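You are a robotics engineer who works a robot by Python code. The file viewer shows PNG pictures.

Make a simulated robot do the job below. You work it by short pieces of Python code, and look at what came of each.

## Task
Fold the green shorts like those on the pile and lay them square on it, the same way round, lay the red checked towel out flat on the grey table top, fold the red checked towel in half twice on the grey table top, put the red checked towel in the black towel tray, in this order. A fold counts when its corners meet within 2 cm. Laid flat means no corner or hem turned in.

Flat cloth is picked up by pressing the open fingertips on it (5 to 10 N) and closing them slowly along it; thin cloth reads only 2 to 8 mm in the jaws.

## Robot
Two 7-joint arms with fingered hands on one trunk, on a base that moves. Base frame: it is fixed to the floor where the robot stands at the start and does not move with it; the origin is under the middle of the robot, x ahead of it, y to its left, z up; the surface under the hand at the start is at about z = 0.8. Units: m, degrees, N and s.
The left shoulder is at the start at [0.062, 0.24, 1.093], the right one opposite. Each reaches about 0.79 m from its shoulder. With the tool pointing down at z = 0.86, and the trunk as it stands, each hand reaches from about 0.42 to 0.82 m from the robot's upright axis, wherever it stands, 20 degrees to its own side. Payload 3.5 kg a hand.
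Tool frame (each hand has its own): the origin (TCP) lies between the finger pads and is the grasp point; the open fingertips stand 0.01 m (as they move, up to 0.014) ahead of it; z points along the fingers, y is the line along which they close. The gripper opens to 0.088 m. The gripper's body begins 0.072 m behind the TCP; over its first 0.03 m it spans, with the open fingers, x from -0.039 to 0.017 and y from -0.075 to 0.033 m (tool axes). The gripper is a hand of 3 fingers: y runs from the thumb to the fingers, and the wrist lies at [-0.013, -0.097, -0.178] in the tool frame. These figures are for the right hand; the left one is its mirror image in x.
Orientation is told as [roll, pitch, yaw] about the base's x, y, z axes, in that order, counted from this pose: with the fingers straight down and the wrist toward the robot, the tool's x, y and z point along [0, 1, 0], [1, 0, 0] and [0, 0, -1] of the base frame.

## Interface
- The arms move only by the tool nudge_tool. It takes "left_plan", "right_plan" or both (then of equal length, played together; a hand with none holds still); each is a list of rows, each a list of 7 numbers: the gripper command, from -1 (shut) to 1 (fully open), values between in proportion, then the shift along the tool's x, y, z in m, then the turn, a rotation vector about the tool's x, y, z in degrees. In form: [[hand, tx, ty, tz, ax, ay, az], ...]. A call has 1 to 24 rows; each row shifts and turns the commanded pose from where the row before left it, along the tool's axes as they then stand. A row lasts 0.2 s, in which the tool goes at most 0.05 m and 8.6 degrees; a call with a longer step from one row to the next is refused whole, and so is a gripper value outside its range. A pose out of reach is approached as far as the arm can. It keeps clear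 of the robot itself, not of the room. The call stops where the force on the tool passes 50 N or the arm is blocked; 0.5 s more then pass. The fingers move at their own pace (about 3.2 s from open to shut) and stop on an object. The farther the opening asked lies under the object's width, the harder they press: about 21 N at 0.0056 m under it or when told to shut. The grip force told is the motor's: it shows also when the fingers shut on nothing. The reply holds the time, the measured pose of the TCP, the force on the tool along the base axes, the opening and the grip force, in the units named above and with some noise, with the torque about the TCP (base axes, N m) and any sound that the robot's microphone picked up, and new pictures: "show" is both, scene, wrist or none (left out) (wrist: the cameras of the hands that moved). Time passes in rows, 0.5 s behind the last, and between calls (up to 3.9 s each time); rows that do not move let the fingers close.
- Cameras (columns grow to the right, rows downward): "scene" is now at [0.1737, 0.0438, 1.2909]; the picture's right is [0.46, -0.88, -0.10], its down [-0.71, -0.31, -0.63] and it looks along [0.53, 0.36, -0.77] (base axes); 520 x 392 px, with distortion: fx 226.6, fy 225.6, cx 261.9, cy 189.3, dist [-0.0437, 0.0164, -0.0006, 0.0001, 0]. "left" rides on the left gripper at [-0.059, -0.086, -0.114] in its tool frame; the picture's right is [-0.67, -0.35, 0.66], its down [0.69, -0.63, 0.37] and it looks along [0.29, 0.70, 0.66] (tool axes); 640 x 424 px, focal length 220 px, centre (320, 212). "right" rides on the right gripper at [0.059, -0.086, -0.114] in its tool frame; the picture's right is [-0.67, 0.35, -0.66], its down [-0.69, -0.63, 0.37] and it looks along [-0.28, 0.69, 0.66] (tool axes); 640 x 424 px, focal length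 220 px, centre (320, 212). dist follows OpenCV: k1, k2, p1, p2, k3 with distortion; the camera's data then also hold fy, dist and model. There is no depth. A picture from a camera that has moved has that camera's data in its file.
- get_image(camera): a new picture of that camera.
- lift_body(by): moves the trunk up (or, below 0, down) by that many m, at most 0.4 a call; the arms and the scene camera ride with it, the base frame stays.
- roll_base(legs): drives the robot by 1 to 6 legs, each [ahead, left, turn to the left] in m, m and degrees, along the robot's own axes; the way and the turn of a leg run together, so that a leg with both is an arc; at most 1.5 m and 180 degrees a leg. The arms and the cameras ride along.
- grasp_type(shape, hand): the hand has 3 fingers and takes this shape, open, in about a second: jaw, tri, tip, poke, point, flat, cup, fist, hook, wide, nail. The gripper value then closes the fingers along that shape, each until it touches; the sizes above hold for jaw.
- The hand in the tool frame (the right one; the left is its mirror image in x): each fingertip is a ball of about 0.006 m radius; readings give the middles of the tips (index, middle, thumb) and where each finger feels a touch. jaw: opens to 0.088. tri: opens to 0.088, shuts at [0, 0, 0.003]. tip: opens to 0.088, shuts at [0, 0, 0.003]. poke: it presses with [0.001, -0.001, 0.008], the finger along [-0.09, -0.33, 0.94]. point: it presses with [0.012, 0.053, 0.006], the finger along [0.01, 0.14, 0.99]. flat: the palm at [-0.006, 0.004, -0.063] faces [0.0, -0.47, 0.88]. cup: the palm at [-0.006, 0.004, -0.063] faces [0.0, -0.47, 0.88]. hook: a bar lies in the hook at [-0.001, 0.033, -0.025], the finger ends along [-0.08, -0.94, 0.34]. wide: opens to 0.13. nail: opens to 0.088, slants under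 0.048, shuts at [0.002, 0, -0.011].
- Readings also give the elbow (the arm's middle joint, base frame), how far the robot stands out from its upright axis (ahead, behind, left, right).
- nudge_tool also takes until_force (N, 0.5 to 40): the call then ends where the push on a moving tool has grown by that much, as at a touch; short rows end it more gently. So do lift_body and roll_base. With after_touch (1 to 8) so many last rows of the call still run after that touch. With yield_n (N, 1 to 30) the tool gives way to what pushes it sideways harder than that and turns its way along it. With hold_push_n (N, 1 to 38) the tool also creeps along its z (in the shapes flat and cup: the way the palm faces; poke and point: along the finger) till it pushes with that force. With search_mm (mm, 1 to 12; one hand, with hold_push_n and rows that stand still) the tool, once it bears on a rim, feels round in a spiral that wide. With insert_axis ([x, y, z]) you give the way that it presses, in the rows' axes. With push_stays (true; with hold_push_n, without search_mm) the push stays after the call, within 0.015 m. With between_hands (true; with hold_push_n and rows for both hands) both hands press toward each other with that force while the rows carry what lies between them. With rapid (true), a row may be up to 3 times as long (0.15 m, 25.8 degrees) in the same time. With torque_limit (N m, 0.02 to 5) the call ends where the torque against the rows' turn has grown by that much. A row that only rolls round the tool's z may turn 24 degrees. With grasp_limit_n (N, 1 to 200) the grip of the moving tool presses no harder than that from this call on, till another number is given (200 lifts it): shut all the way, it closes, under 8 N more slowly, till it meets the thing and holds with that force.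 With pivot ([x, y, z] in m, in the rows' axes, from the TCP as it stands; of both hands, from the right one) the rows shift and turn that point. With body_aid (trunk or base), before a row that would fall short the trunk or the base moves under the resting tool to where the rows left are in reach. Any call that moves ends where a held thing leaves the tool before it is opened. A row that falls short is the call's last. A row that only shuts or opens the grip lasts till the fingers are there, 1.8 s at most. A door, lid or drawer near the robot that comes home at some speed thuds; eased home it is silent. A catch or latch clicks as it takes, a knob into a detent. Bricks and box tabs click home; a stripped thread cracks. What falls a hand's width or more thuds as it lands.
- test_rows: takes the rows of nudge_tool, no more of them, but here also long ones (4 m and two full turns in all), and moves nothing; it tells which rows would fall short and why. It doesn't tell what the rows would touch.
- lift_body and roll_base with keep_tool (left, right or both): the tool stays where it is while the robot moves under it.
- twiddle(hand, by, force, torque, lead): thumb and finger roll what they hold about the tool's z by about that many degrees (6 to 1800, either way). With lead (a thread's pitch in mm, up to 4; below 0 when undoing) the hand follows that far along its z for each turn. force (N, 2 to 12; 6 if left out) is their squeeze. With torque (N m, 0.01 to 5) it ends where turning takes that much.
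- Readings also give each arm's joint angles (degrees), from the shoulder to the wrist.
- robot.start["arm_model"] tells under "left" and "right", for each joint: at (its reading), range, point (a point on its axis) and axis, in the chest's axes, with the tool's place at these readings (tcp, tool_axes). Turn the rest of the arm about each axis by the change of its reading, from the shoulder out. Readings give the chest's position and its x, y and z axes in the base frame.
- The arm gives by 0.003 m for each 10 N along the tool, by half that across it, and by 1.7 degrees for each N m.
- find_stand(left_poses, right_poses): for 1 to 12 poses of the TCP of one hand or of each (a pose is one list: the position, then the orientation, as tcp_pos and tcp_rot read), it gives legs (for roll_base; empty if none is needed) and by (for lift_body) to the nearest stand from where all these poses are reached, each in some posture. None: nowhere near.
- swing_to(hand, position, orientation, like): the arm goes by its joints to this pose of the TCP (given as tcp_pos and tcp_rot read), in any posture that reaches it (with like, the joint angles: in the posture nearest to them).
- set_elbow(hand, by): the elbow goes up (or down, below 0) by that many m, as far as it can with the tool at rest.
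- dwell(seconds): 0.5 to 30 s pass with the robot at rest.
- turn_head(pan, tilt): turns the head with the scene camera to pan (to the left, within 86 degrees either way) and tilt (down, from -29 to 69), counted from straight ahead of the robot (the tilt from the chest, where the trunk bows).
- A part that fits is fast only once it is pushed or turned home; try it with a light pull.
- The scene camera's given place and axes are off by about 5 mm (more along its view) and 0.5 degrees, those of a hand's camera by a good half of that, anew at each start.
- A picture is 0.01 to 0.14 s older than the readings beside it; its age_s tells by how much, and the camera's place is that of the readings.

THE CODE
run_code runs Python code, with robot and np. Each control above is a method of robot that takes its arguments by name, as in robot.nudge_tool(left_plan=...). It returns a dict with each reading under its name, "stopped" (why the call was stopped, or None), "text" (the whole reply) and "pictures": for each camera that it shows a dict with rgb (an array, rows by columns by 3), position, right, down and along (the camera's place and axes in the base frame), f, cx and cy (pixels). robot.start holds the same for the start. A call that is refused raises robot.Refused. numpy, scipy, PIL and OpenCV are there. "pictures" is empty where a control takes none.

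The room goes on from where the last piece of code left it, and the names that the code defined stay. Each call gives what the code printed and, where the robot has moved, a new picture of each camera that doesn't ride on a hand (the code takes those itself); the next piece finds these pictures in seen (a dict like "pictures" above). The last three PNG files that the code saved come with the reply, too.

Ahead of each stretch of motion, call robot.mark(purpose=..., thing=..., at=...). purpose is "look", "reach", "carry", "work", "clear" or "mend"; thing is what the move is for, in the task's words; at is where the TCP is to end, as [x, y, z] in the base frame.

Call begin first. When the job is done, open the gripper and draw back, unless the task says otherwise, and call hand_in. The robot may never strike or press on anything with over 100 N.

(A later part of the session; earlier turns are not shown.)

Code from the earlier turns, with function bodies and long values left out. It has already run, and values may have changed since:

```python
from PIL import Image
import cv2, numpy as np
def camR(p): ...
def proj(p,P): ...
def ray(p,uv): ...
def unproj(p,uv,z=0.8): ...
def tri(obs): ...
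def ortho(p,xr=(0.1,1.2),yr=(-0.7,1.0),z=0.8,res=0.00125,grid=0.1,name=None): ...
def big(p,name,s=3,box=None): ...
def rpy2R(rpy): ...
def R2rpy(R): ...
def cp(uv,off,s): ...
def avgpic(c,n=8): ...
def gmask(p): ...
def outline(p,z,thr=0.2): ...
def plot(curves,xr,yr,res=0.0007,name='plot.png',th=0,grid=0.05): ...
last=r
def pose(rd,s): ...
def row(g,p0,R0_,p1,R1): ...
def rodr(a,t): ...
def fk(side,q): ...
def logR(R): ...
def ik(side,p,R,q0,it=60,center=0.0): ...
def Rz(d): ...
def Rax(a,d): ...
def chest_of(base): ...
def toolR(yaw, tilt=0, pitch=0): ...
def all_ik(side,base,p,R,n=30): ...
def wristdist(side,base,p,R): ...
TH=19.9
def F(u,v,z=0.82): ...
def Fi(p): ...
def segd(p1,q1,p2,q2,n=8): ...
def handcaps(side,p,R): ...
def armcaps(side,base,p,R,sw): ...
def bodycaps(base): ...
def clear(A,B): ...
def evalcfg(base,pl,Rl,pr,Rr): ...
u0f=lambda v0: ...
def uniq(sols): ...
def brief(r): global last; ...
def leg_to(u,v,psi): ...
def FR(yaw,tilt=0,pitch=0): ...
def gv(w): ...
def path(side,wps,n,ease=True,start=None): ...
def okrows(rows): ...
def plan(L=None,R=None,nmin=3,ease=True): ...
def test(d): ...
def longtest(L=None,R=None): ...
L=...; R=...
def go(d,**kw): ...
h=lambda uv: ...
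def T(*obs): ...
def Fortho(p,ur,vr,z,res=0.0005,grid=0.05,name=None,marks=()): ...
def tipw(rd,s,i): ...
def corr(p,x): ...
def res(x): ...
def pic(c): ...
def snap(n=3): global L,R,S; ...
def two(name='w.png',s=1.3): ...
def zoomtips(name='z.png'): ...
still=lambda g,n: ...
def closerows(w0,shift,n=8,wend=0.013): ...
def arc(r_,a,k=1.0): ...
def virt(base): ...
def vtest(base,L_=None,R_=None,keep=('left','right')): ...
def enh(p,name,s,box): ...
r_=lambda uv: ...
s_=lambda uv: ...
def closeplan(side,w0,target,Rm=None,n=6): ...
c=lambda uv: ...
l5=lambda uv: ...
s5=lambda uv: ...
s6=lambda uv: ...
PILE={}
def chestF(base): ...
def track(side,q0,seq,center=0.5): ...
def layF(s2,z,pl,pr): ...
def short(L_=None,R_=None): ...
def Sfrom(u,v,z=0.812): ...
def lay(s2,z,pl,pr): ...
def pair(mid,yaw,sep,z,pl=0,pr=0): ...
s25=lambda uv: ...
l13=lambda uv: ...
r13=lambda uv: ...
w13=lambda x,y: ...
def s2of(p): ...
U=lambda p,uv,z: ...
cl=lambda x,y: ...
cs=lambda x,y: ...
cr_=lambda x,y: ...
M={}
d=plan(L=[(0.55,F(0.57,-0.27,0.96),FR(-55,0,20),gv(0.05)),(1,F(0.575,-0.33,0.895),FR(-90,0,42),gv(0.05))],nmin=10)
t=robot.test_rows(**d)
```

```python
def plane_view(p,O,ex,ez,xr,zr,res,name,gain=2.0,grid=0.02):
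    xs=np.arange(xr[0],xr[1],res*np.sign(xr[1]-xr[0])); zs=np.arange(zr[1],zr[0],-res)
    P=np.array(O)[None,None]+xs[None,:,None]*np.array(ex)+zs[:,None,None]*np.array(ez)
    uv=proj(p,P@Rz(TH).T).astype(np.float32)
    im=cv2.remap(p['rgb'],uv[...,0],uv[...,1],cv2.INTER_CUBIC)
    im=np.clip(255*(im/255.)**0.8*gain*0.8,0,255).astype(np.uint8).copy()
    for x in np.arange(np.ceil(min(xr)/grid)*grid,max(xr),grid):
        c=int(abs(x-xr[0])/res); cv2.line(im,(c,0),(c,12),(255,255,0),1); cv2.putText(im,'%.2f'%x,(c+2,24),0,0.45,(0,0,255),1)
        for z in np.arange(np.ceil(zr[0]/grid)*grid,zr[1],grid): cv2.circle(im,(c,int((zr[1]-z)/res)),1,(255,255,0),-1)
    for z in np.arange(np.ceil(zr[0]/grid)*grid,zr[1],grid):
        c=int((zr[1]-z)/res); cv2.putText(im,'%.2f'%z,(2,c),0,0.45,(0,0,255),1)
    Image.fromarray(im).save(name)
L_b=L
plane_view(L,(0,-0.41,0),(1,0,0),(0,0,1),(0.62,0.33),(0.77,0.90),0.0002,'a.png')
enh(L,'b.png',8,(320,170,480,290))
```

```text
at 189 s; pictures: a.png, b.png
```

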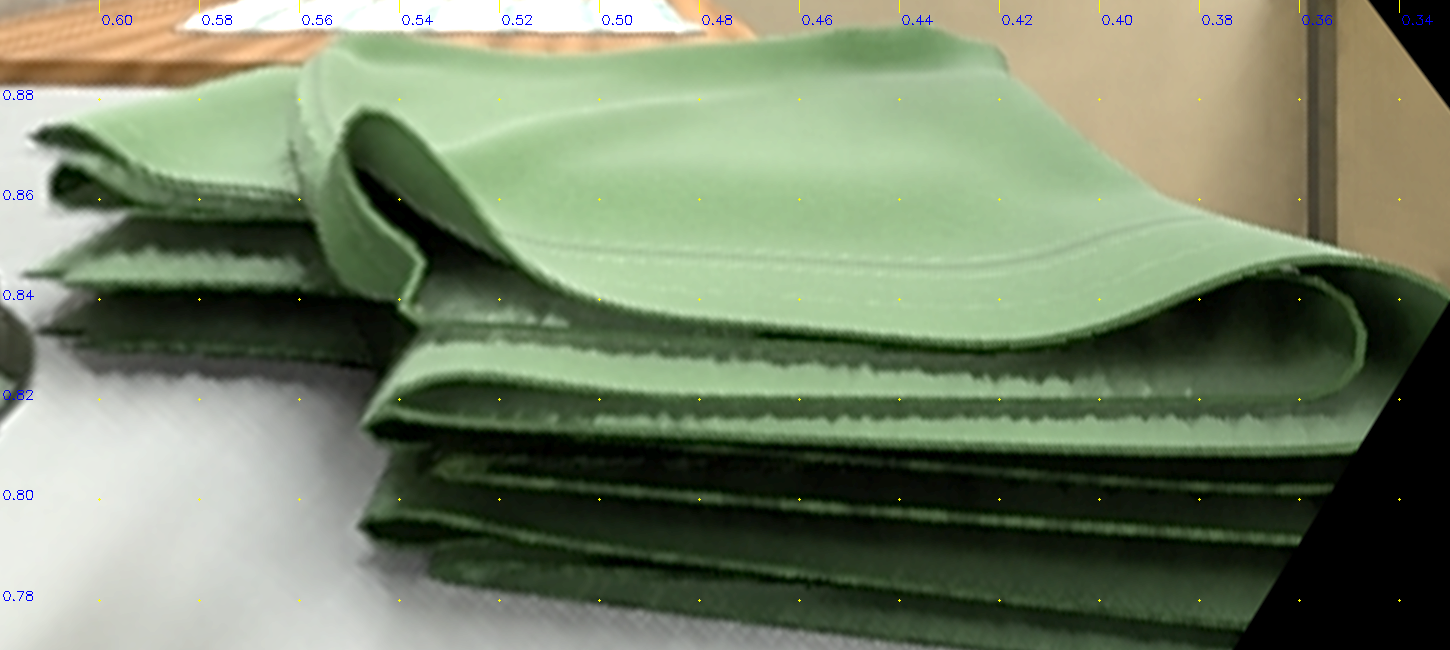

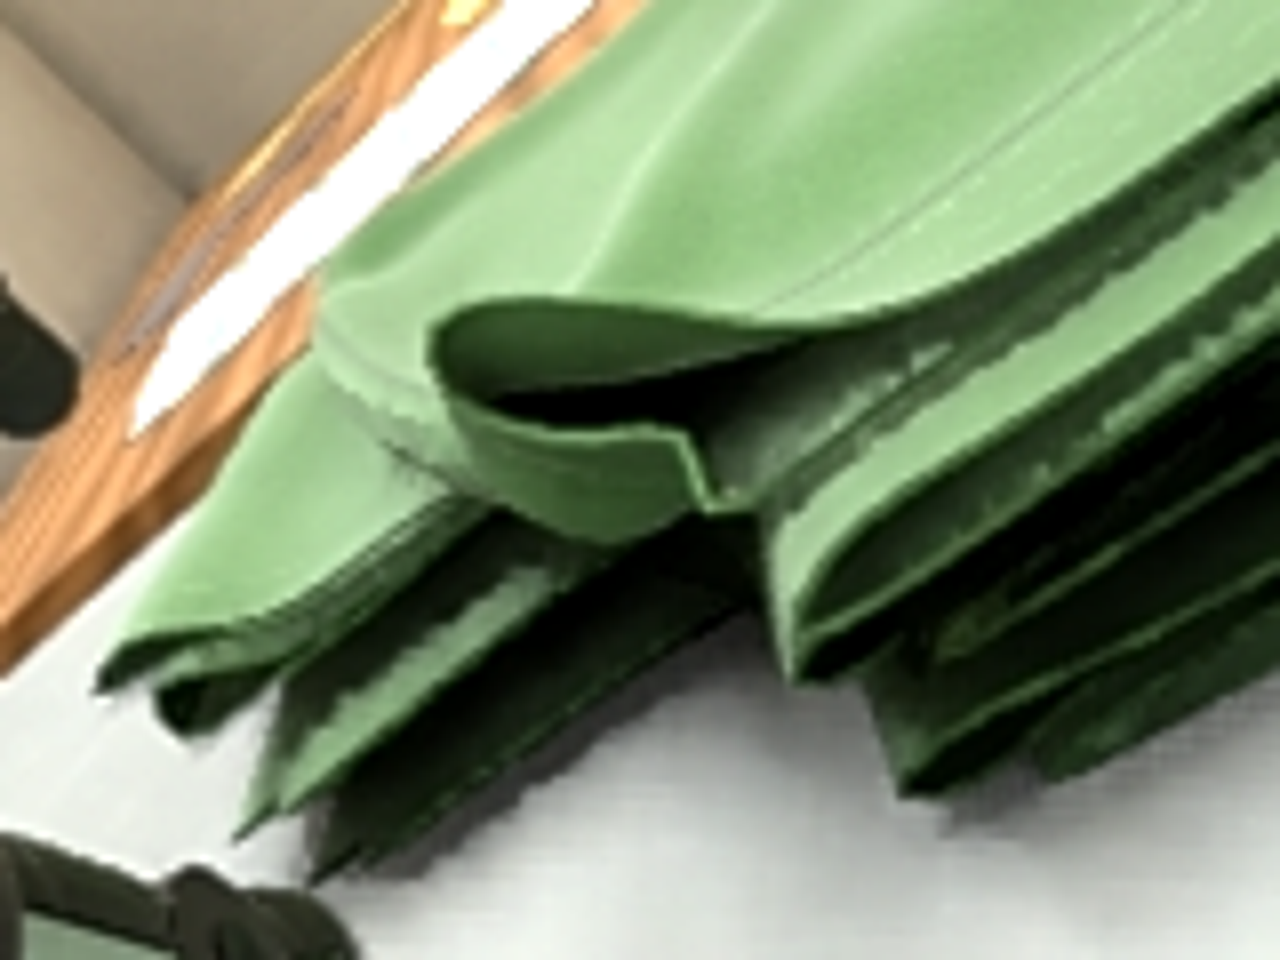

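```python
def Ryz(y,z):
    z=np.array(z,float); z/=np.linalg.norm(z); y=np.array(y,float); y-=z*(y@z); y/=np.linalg.norm(y)
    return Rz(TH)@np.column_stack([np.cross(y,z),y,z])
def finR(el,a=0.8):
    e=np.radians(el); n=np.array([np.sin(e),0,-np.cos(e)]); up=np.array([np.cos(e),0,np.sin(e)])
    return Ryz(n,a*np.array([0,-1,0])-np.sqrt(1-a*a)*up)
print(FR(0).round(2),(Rz(-TH)@finR(58)).round(2))
G=F(0.542,-0.424,0.864); Rg=finR(58)
pre=G-Rg[:,2]*0.045
W=[(pre,Rg),(G,Rg),(F(0.505,-0.415,0.905),finR(50)),(F(0.53,-0.388,0.853),finR(12))]
print(short(W))
for w in W: print(R2rpy(w[1]), wristdist('left',(0.001,-0.396,-4.9),*w))
```

```text
[[-0.34  0.94  0.  ]
 [ 0.94  0.34  0.  ]
 [ 0.    0.   -1.  ]] [[-0.42  0.85 -0.32]
 [ 0.6   0.   -0.8 ]
 [-0.68 -0.53 -0.51]]
['every row is in reach']
[-53.1301  32.      19.9   ] 0.49648031750084043
[-53.1301  32.      19.9   ] 0.49137354975346687
[-53.1301  40.      19.9   ] 0.4660002209947296
[-53.1301  78.      19.9   ] 0.5828510418877373
at 189 s; pictures: scene
```

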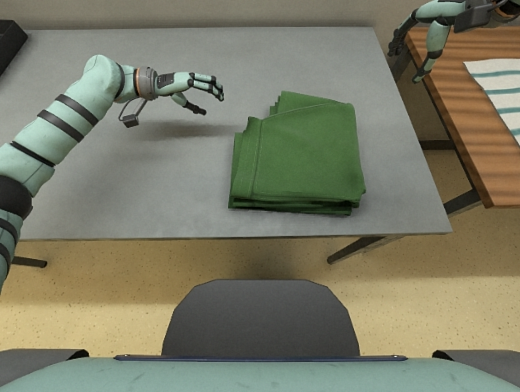

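```python
robot.mark(purpose="mend",thing="upper waist corner of the green shorts",at=[float(x) for x in G])
d=plan(L=[(0.72,pre,Rg,gv(0.042)),(1,G,Rg,gv(0.042))],nmin=10)
t=robot.test_rows(**d); print(len(d['left_plan']),t['text'].split('\n')[0:2])
if 'every row' in t['text']:
    r=go(d)
    snap(8); big(L,'a.png',2.5); big(S,'b.png',8,(180,50,340,190)); big(R,'c.png',4,(0,0,280,220))
```

```text
24 ['every row is in reach', 'left fingertips at the last pose, as now bent (base frame): [[0.681, -0.211, 0.85], [0.673, -0.205, 0.84], [0.628, -0.227, 0.88]]']
L F [ 0.5407 -0.4251  0.8643] rot [-53.0, 31.8, 19.9] f [3.4, 3.2, -0.1] w 0.0414 gf 0.1 q [105.0, 54.2, -109.7, 101.5, 96.3, -15.4, 108.4]
R F [ 0.5138 -0.6892  1.0199] rot [-0.1, -0.2, 30.3] f [0.3, -0.5, -1.8] w 0.0568 gf 0.1 q [74.5, 80.2, -39.9, 114.5, 103.9, -89.8, 64.7]
base F [ 0.0012 -0.3963] -4.9 chest [0.1709, -0.3625, 1.0937] head [0.0, 52.0] t 194.9 stopped None
  >> left joints allow a turn about the tool's z of: [150.0, -90.0]
at 195 s; pictures: scene, a.png, b.png, c.png
```

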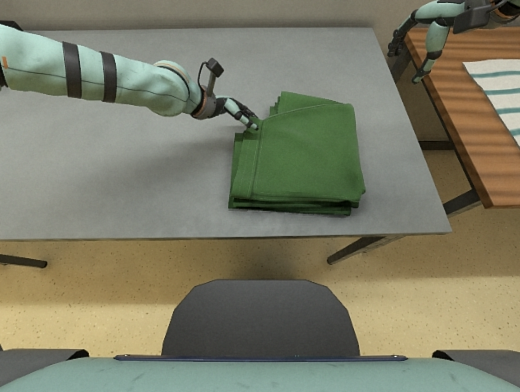

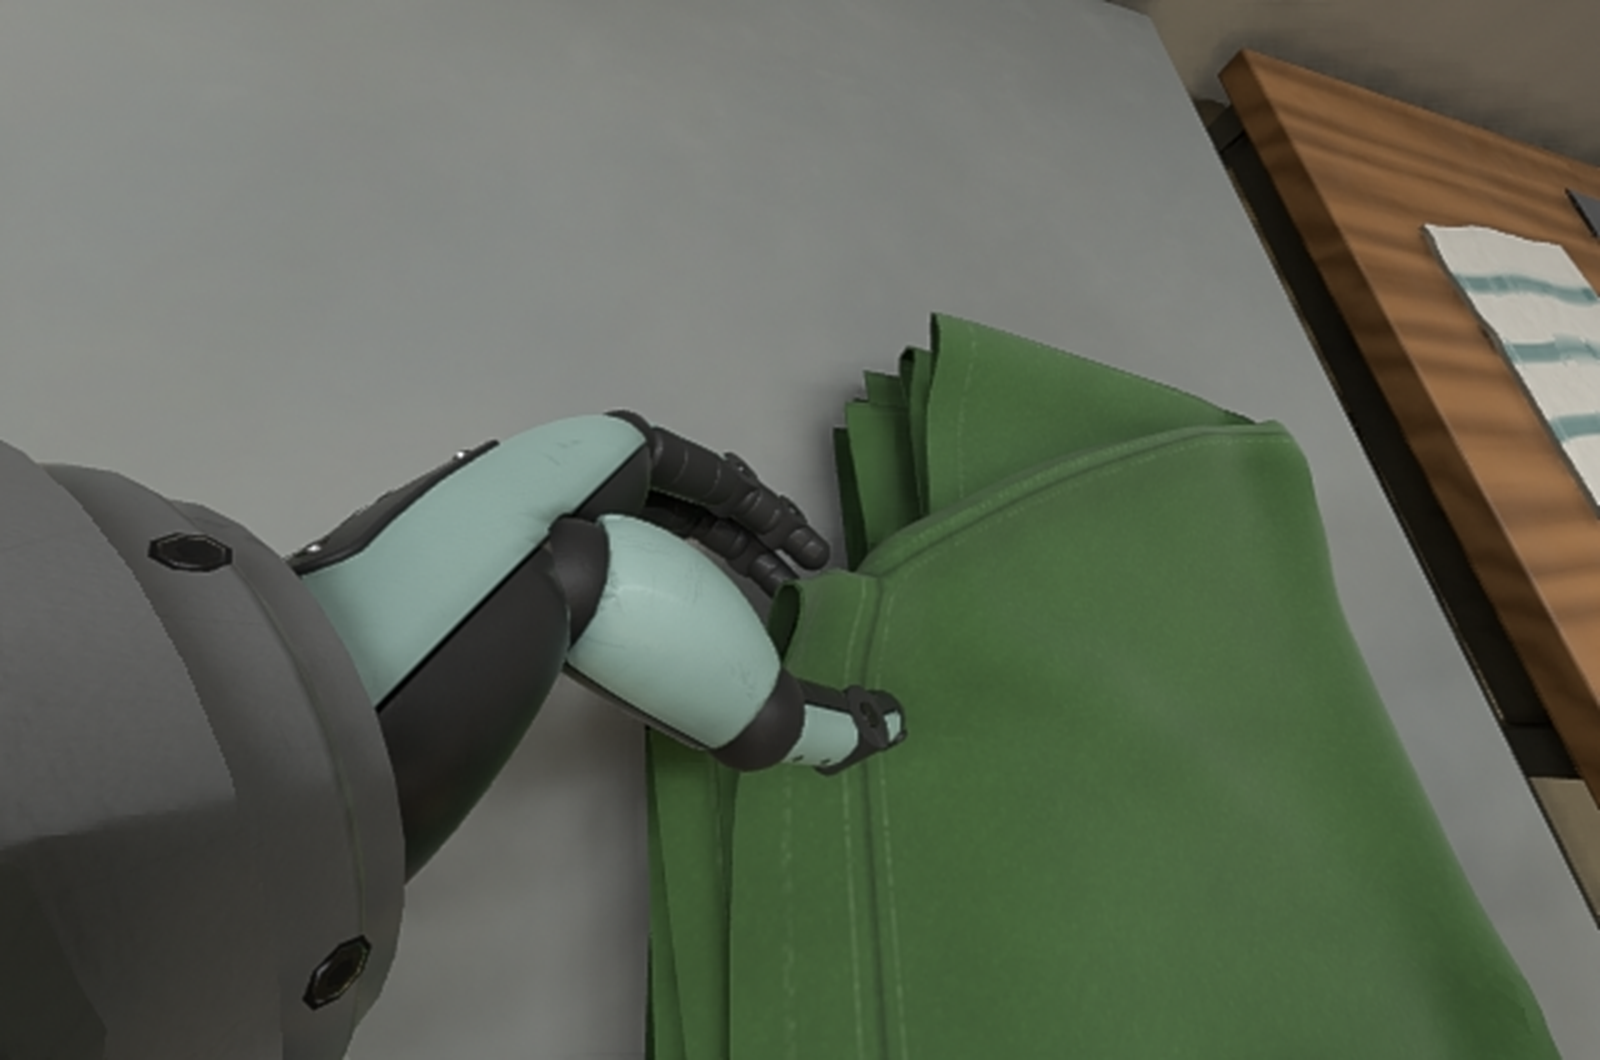

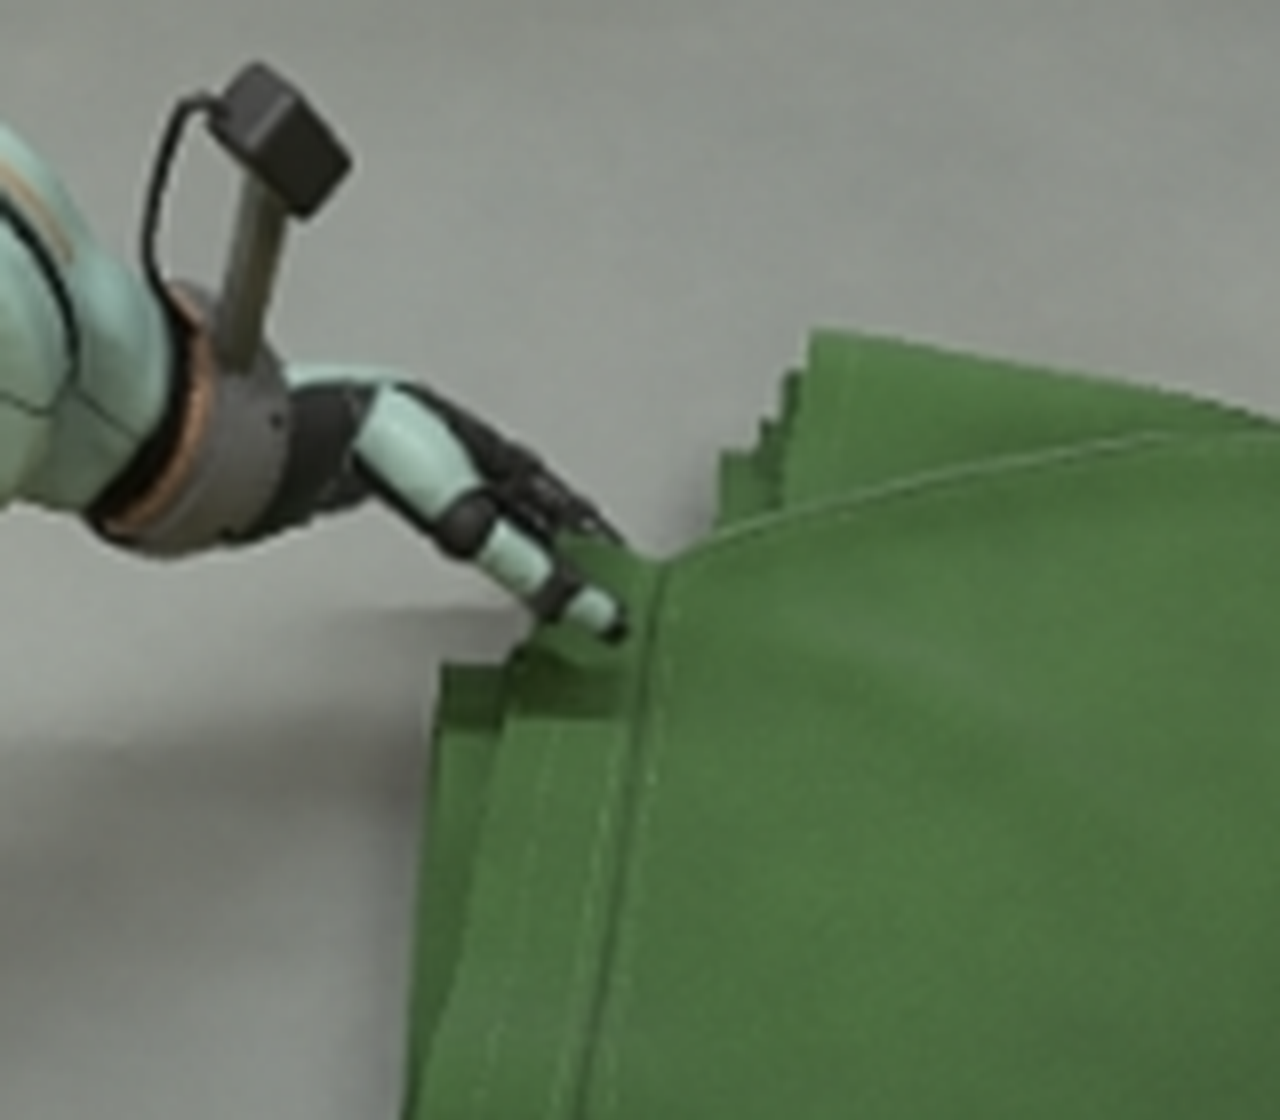

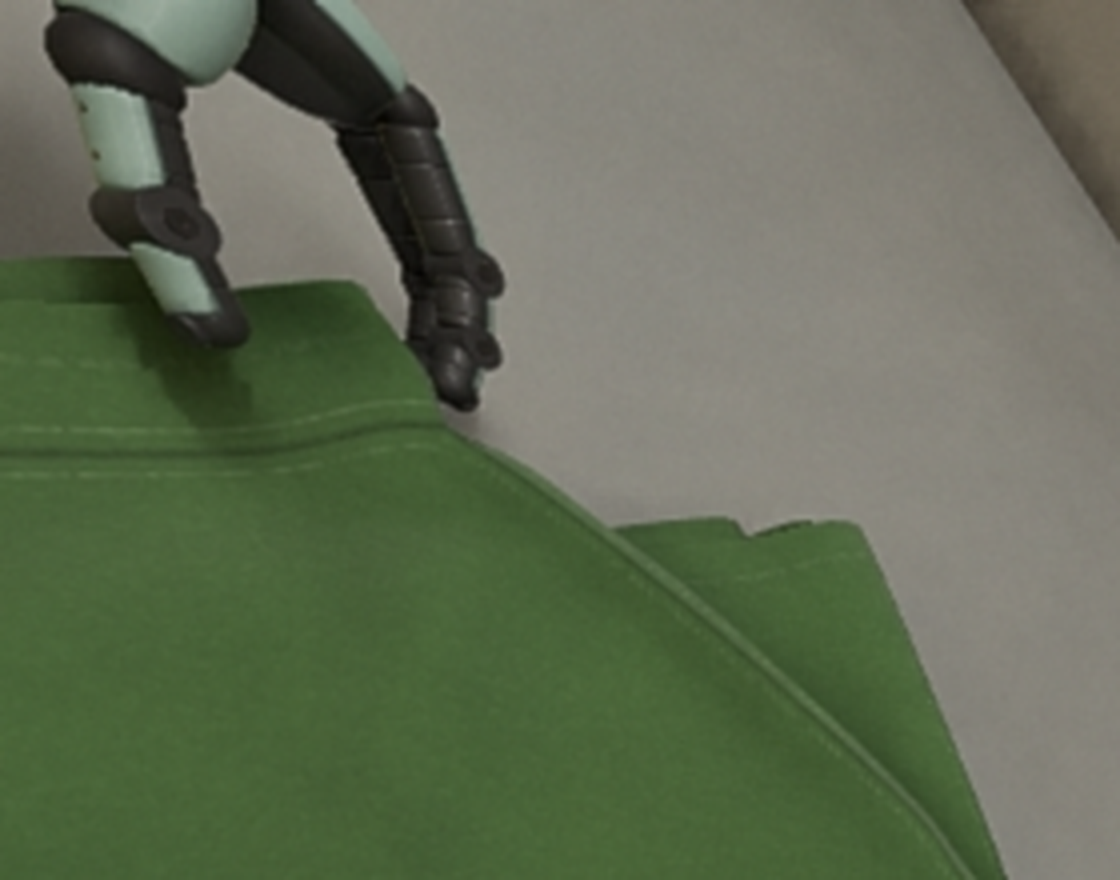

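```python
r=go(dict(left_plan=closeplan('left',0.042,G,Rg,n=5)))
snap(4); big(L,'a.png',2,(160,100,640,424))
if r['left_gripper_width']>0.001:
    d=plan(L=[(1,F(0.508,-0.412,0.905),finR(48),-1)],nmin=7)
    r=go(d)
    snap(8); big(L,'b.png',2,(160,100,640,424)); big(S,'c.png',7,(180,70,380,230))
```

```text
L F [ 0.5429 -0.4235  0.8637] rot [-53.5, 31.8, 19.6] f [4.2, 3.4, -0.5] w 0.0074 gf 20.7 q [103.9, 54.6, -108.6, 100.9, 98.6, -15.7, 105.5]
R F [ 0.5139 -0.6893  1.0199] rot [-0.1, -0.2, 30.3] f [0.3, -0.5, -1.8] w 0.0568 gf 0.1 q [74.5, 80.2, -39.9, 114.5, 103.9, -89.8, 64.7]
base F [ 0.0012 -0.3963] -4.9 chest [0.1709, -0.3625, 1.0937] head [0.0, 52.0] t 197.9 stopped None
  >> left_mean force: [4.12, 3.29, -0.27]
  >> right_mean force: [0.2, -0.47, -1.8]
  >> left joints allow a turn about the tool's z of: [140.0, -90.0]
L F [ 0.5068 -0.4127  0.9051] rot [-52.6, 42.1, 20.3] f [0.3, 1.7, -4.1] w 0.0036 gf 20.0 q [105.0, 61.0, -102.2, 107.1, 118.6, -29.3, 101.4]
R F [ 0.5139 -0.6893  1.0199] rot [-0.1, -0.2, 30.3] f [0.2, -0.5, -1.8] w 0.0568 gf 0.0 q [74.5, 80.1, -39.9, 114.5, 103.9, -89.8, 64.7]
base F [ 0.0012 -0.3963] -4.9 chest [0.1708, -0.3625, 1.0937] head [0.0, 52.0] t 200.5 stopped None
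  >> left joints allow a turn about the tool's z of: [140.0, -70.0]
at 201 s; pictures: scene, a.png, b.png, c.png
```

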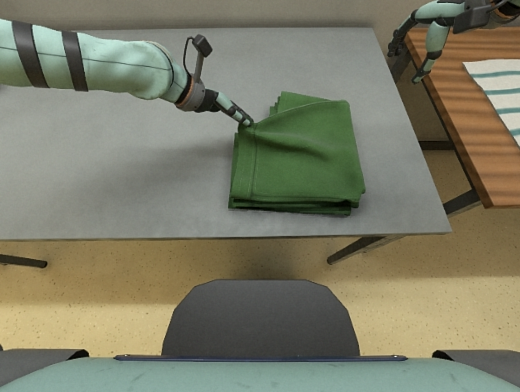

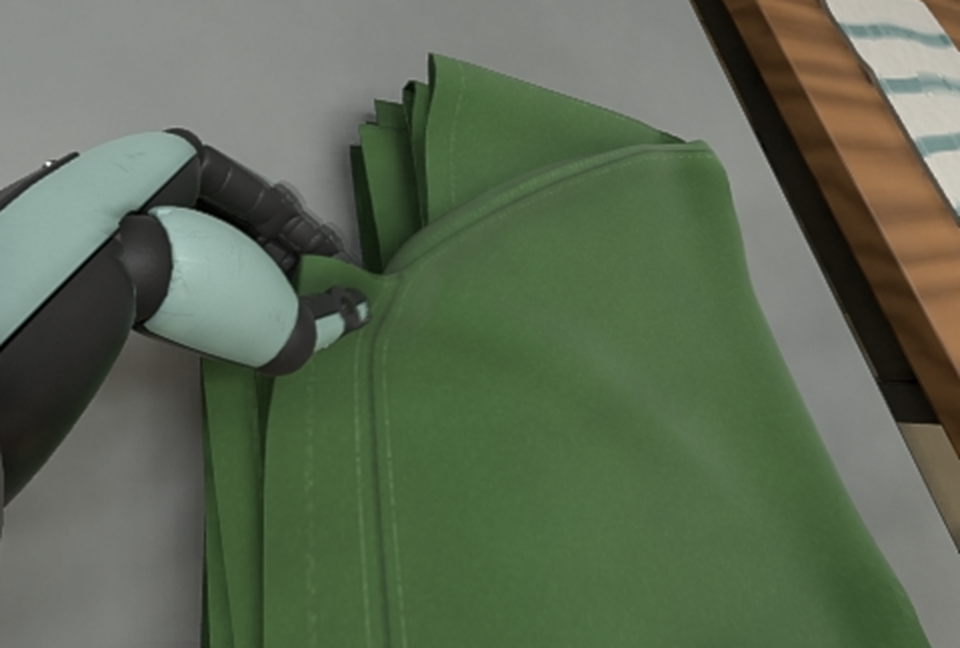

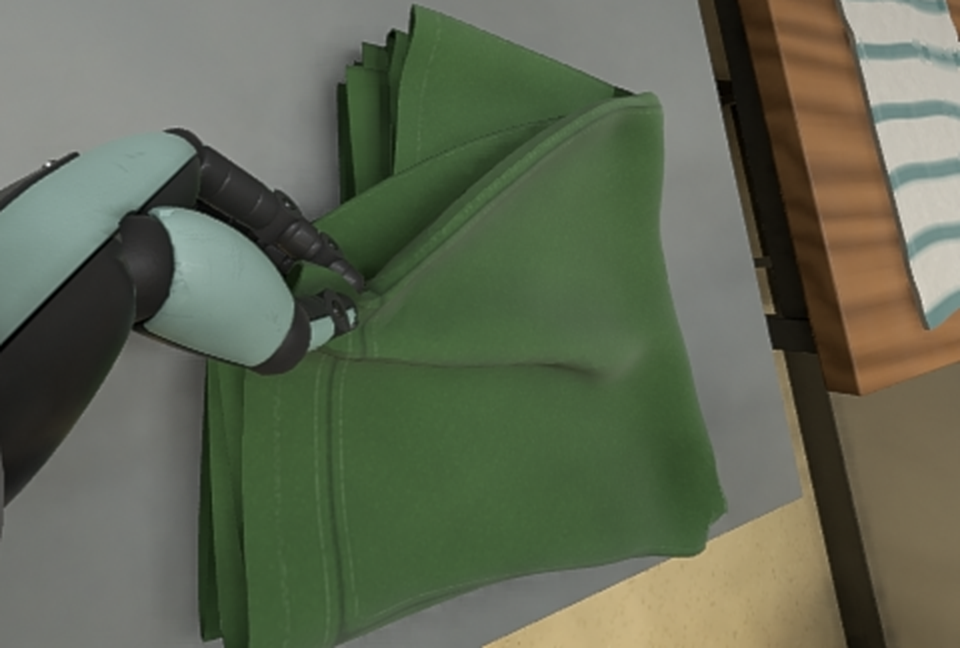

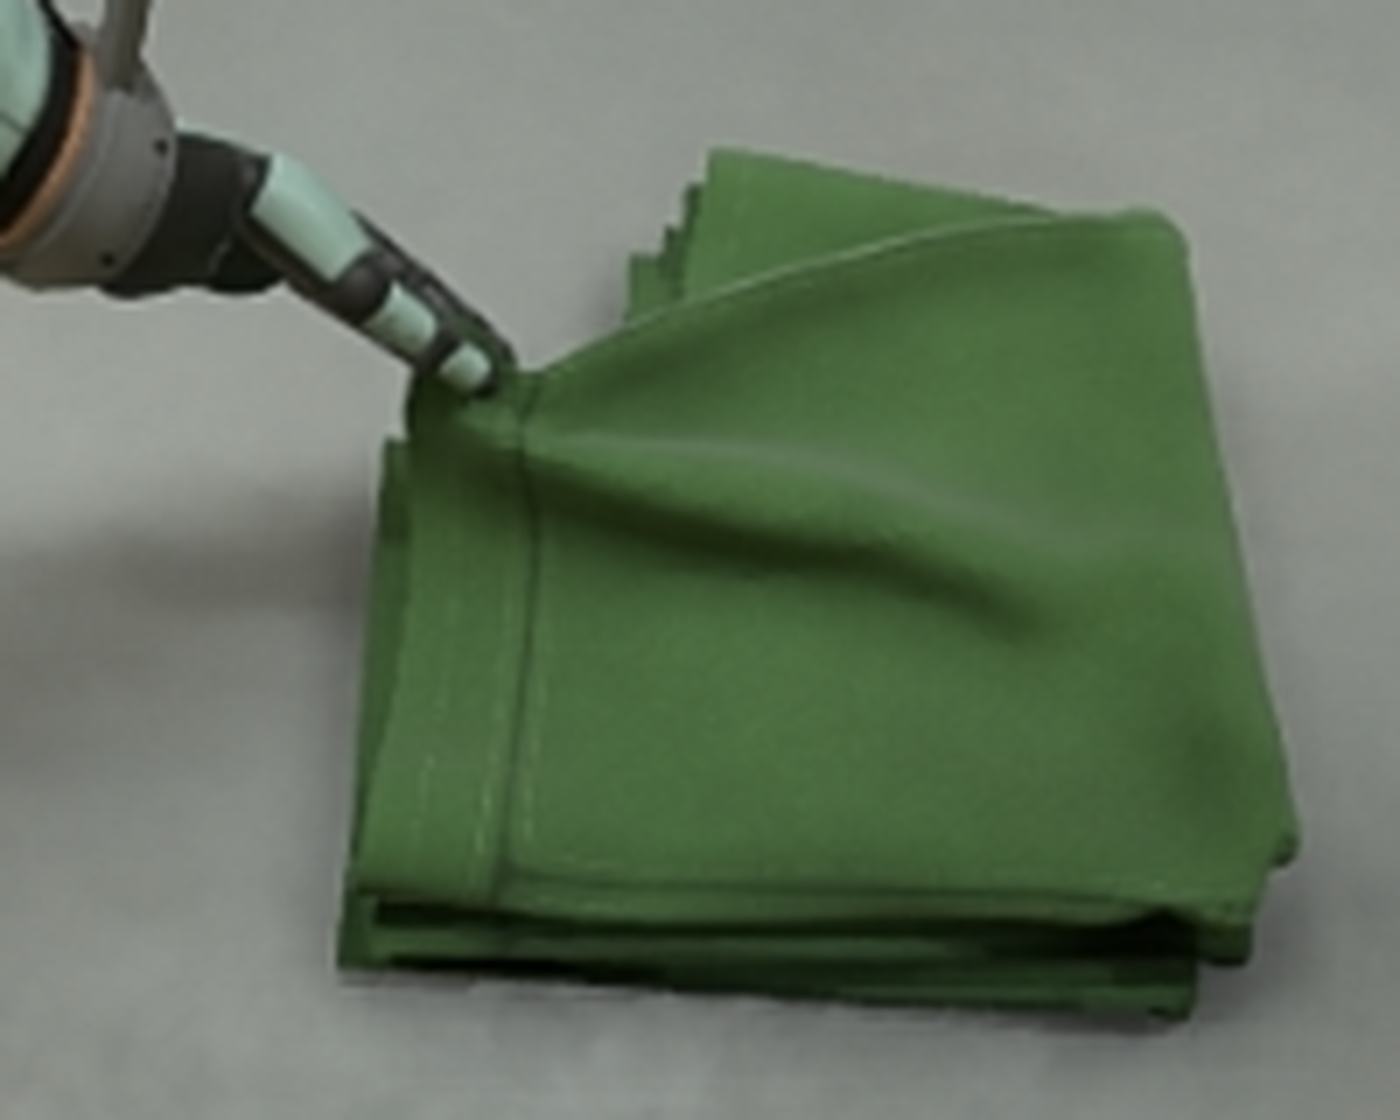

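```python
d=plan(L=[(0.6,F(0.527,-0.392,0.875),finR(25),-1),(1,F(0.533,-0.386,0.856),finR(12),-1)],nmin=8)
t=robot.test_rows(**d); print(len(d['left_plan']),t['text'].split('\n')[0:2])
if 'every row' in t['text']:
    r=go(d)
    snap(8); big(L,'a.png',2.5,(160,60,640,424)); big(S,'b.png',7,(180,70,380,230)); big(R,'c.png',4,(0,0,280,280))
```

```text
8 ['every row is in reach', 'left fingertips at the last pose, as now bent (base frame): [[0.638, -0.184, 0.85], [0.626, -0.181, 0.847], [0.63, -0.18, 0.857]]']
L F [ 0.5343 -0.3859  0.8552] rot [-54.8, 77.9, 18.5] f [0.7, 1.3, -2.7] w 0.0032 gf 20.4 q [82.7, 48.7, -80.0, 72.1, 158.7, -77.5, 98.3]
R F [ 0.5137 -0.6893  1.0199] rot [-0.1, -0.2, 30.3] f [-0.4, 0.3, -1.9] w 0.0568 gf 0.0 q [74.6, 80.2, -39.8, 114.5, 104.0, -89.8, 64.8]
base F [ 0.0012 -0.3963] -4.9 chest [0.1712, -0.3625, 1.0933] head [0.0, 52.0] t 203.2 stopped None
  >> left joints allow a turn about the tool's z of: [140.0, -30.0]
at 203 s; pictures: scene, a.png, b.png, c.png
```

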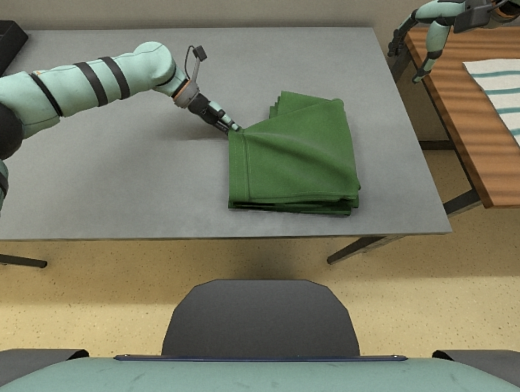

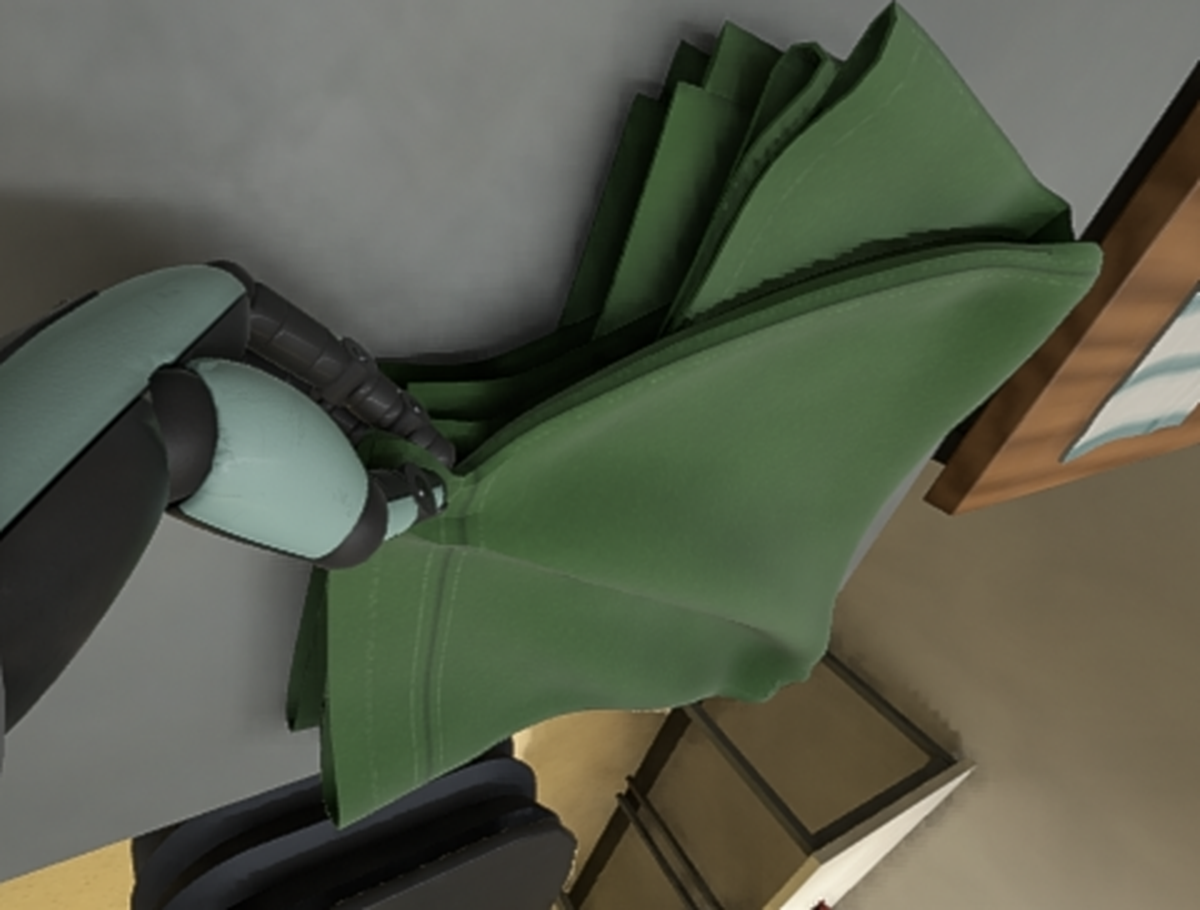

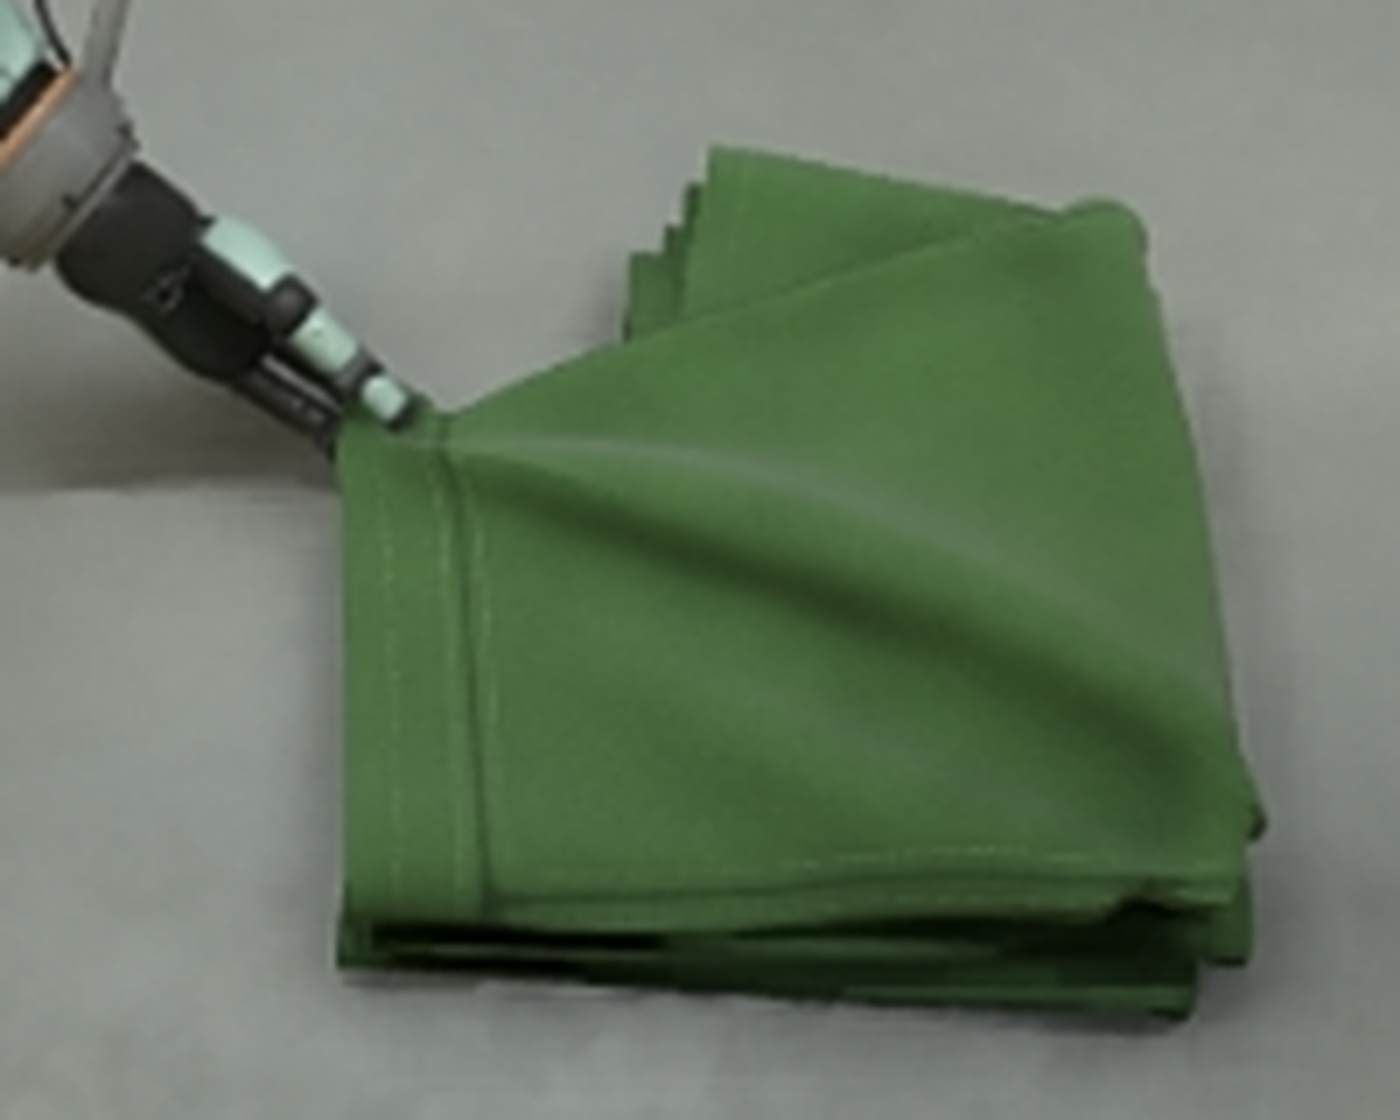

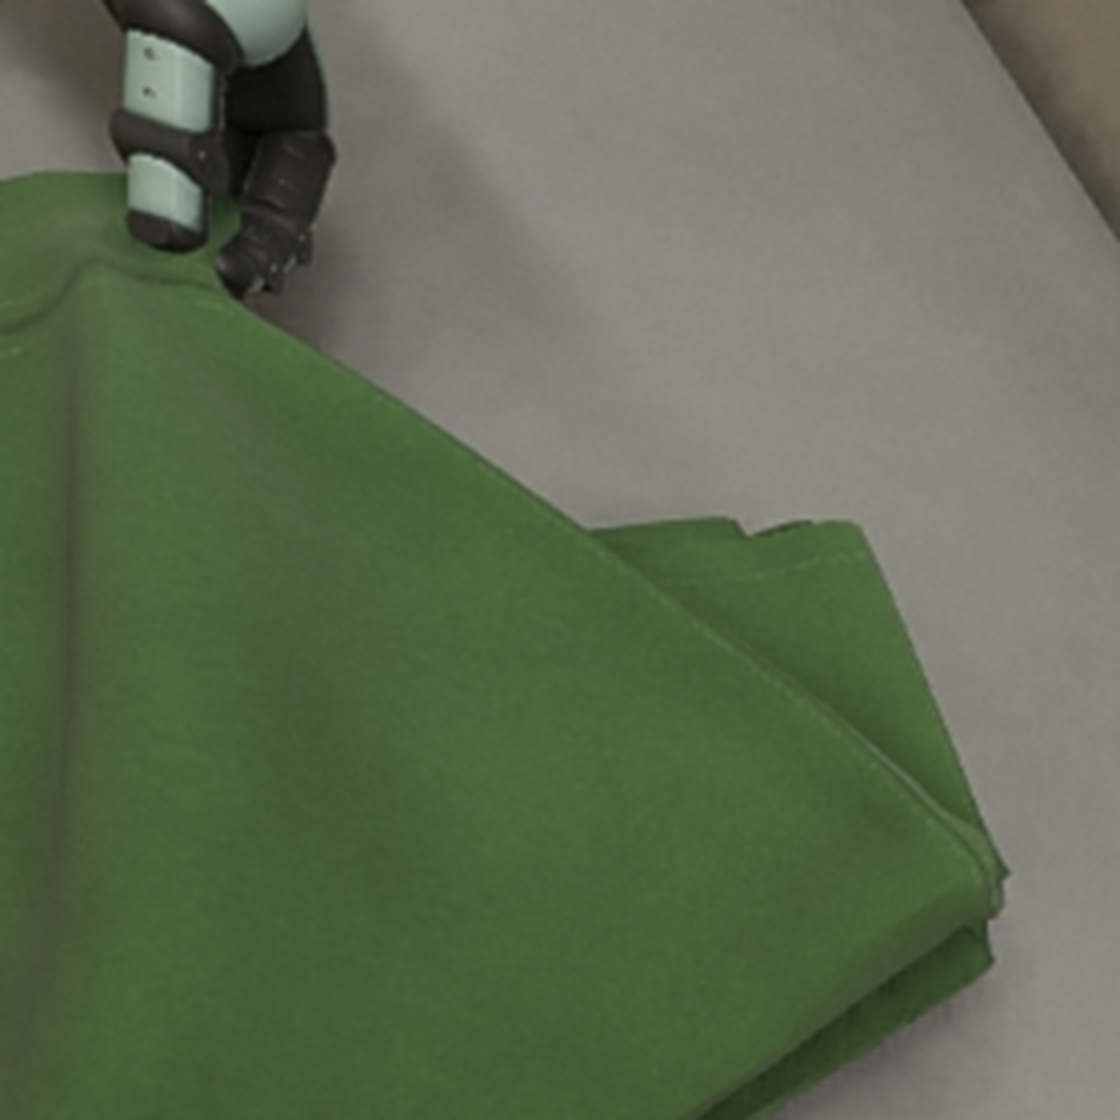

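```python
p0,R0=pose(last,'left')
p1=p0-R0[:,1]*0.010
d=dict(left_plan=[row(gv(0.013),p0,R0,p0-R0[:,1]*0.004,R0),[gv(0.026),0,-0.006,0,0,0,0],[gv(0.026),0,0,0,0,0,0]])
r=go(d)
d=plan(L=[(0.5,p1-R0[:,2]*0.035,finR(14),gv(0.026)),(1,F(0.555,-0.325,0.875),finR(35),gv(0.026))],nmin=7)
t=robot.test_rows(**d); print(len(d['left_plan']),t['text'].split('\n')[0:2])
if 'every row' in t['text']:
    r=go(d)
    snap(8); big(L,'a.png',2.5,(160,60,640,424)); big(S,'b.png',7,(180,70,380,230)); big(R,'c.png',4,(0,0,280,280))
```

```text
L F [ 0.5321 -0.3856  0.8654] rot [-54.7, 77.9, 18.6] f [3.2, 3.6, -4.5] w 0.0274 gf 0.1 q [81.2, 49.2, -75.9, 73.6, 156.3, -79.4, 101.7]
R F [ 0.514  -0.6891  1.0198] rot [-0.1, -0.2, 30.3] f [-0.2, -0.4, -1.9] w 0.0568 gf 0.0 q [74.3, 80.1, -39.9, 114.5, 103.8, -89.7, 64.7]
base F [ 0.0012 -0.3963] -4.9 chest [0.1709, -0.3624, 1.0945] head [0.0, 52.0] t 204.3 stopped None
  >> left joints allow a turn about the tool's z of: [140.0, -30.0]
7 ['every row is in reach', 'left fingertips at the last pose, as now bent (base frame): [[0.646, -0.118, 0.861], [0.634, -0.113, 0.854], [0.621, -0.122, 0.891]]']
L F [ 0.5553 -0.3249  0.8753] rot [-52.8, 55.2, 20.2] f [0.2, 3.1, -1.9] w 0.0276 gf 0.2 q [72.5, 60.0, -62.4, 85.8, 134.7, -70.8, 94.1]
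R F [ 0.5136 -0.6888  1.0201] rot [-0.2, -0.2, 30.3] f [-0.5, -1.0, -2.2] w 0.0568 gf 0.1 q [74.4, 80.1, -39.9, 114.5, 103.8, -89.7, 64.7]
base F [ 0.0012 -0.3963] -4.9 chest [0.1703, -0.362, 1.0941] head [0.0, 52.0] t 206.0 stopped None
  >> left joints allow a turn about the tool's z of: [120.0, -50.0]
at 206 s; pictures: scene, a.png, b.png, c.png
```

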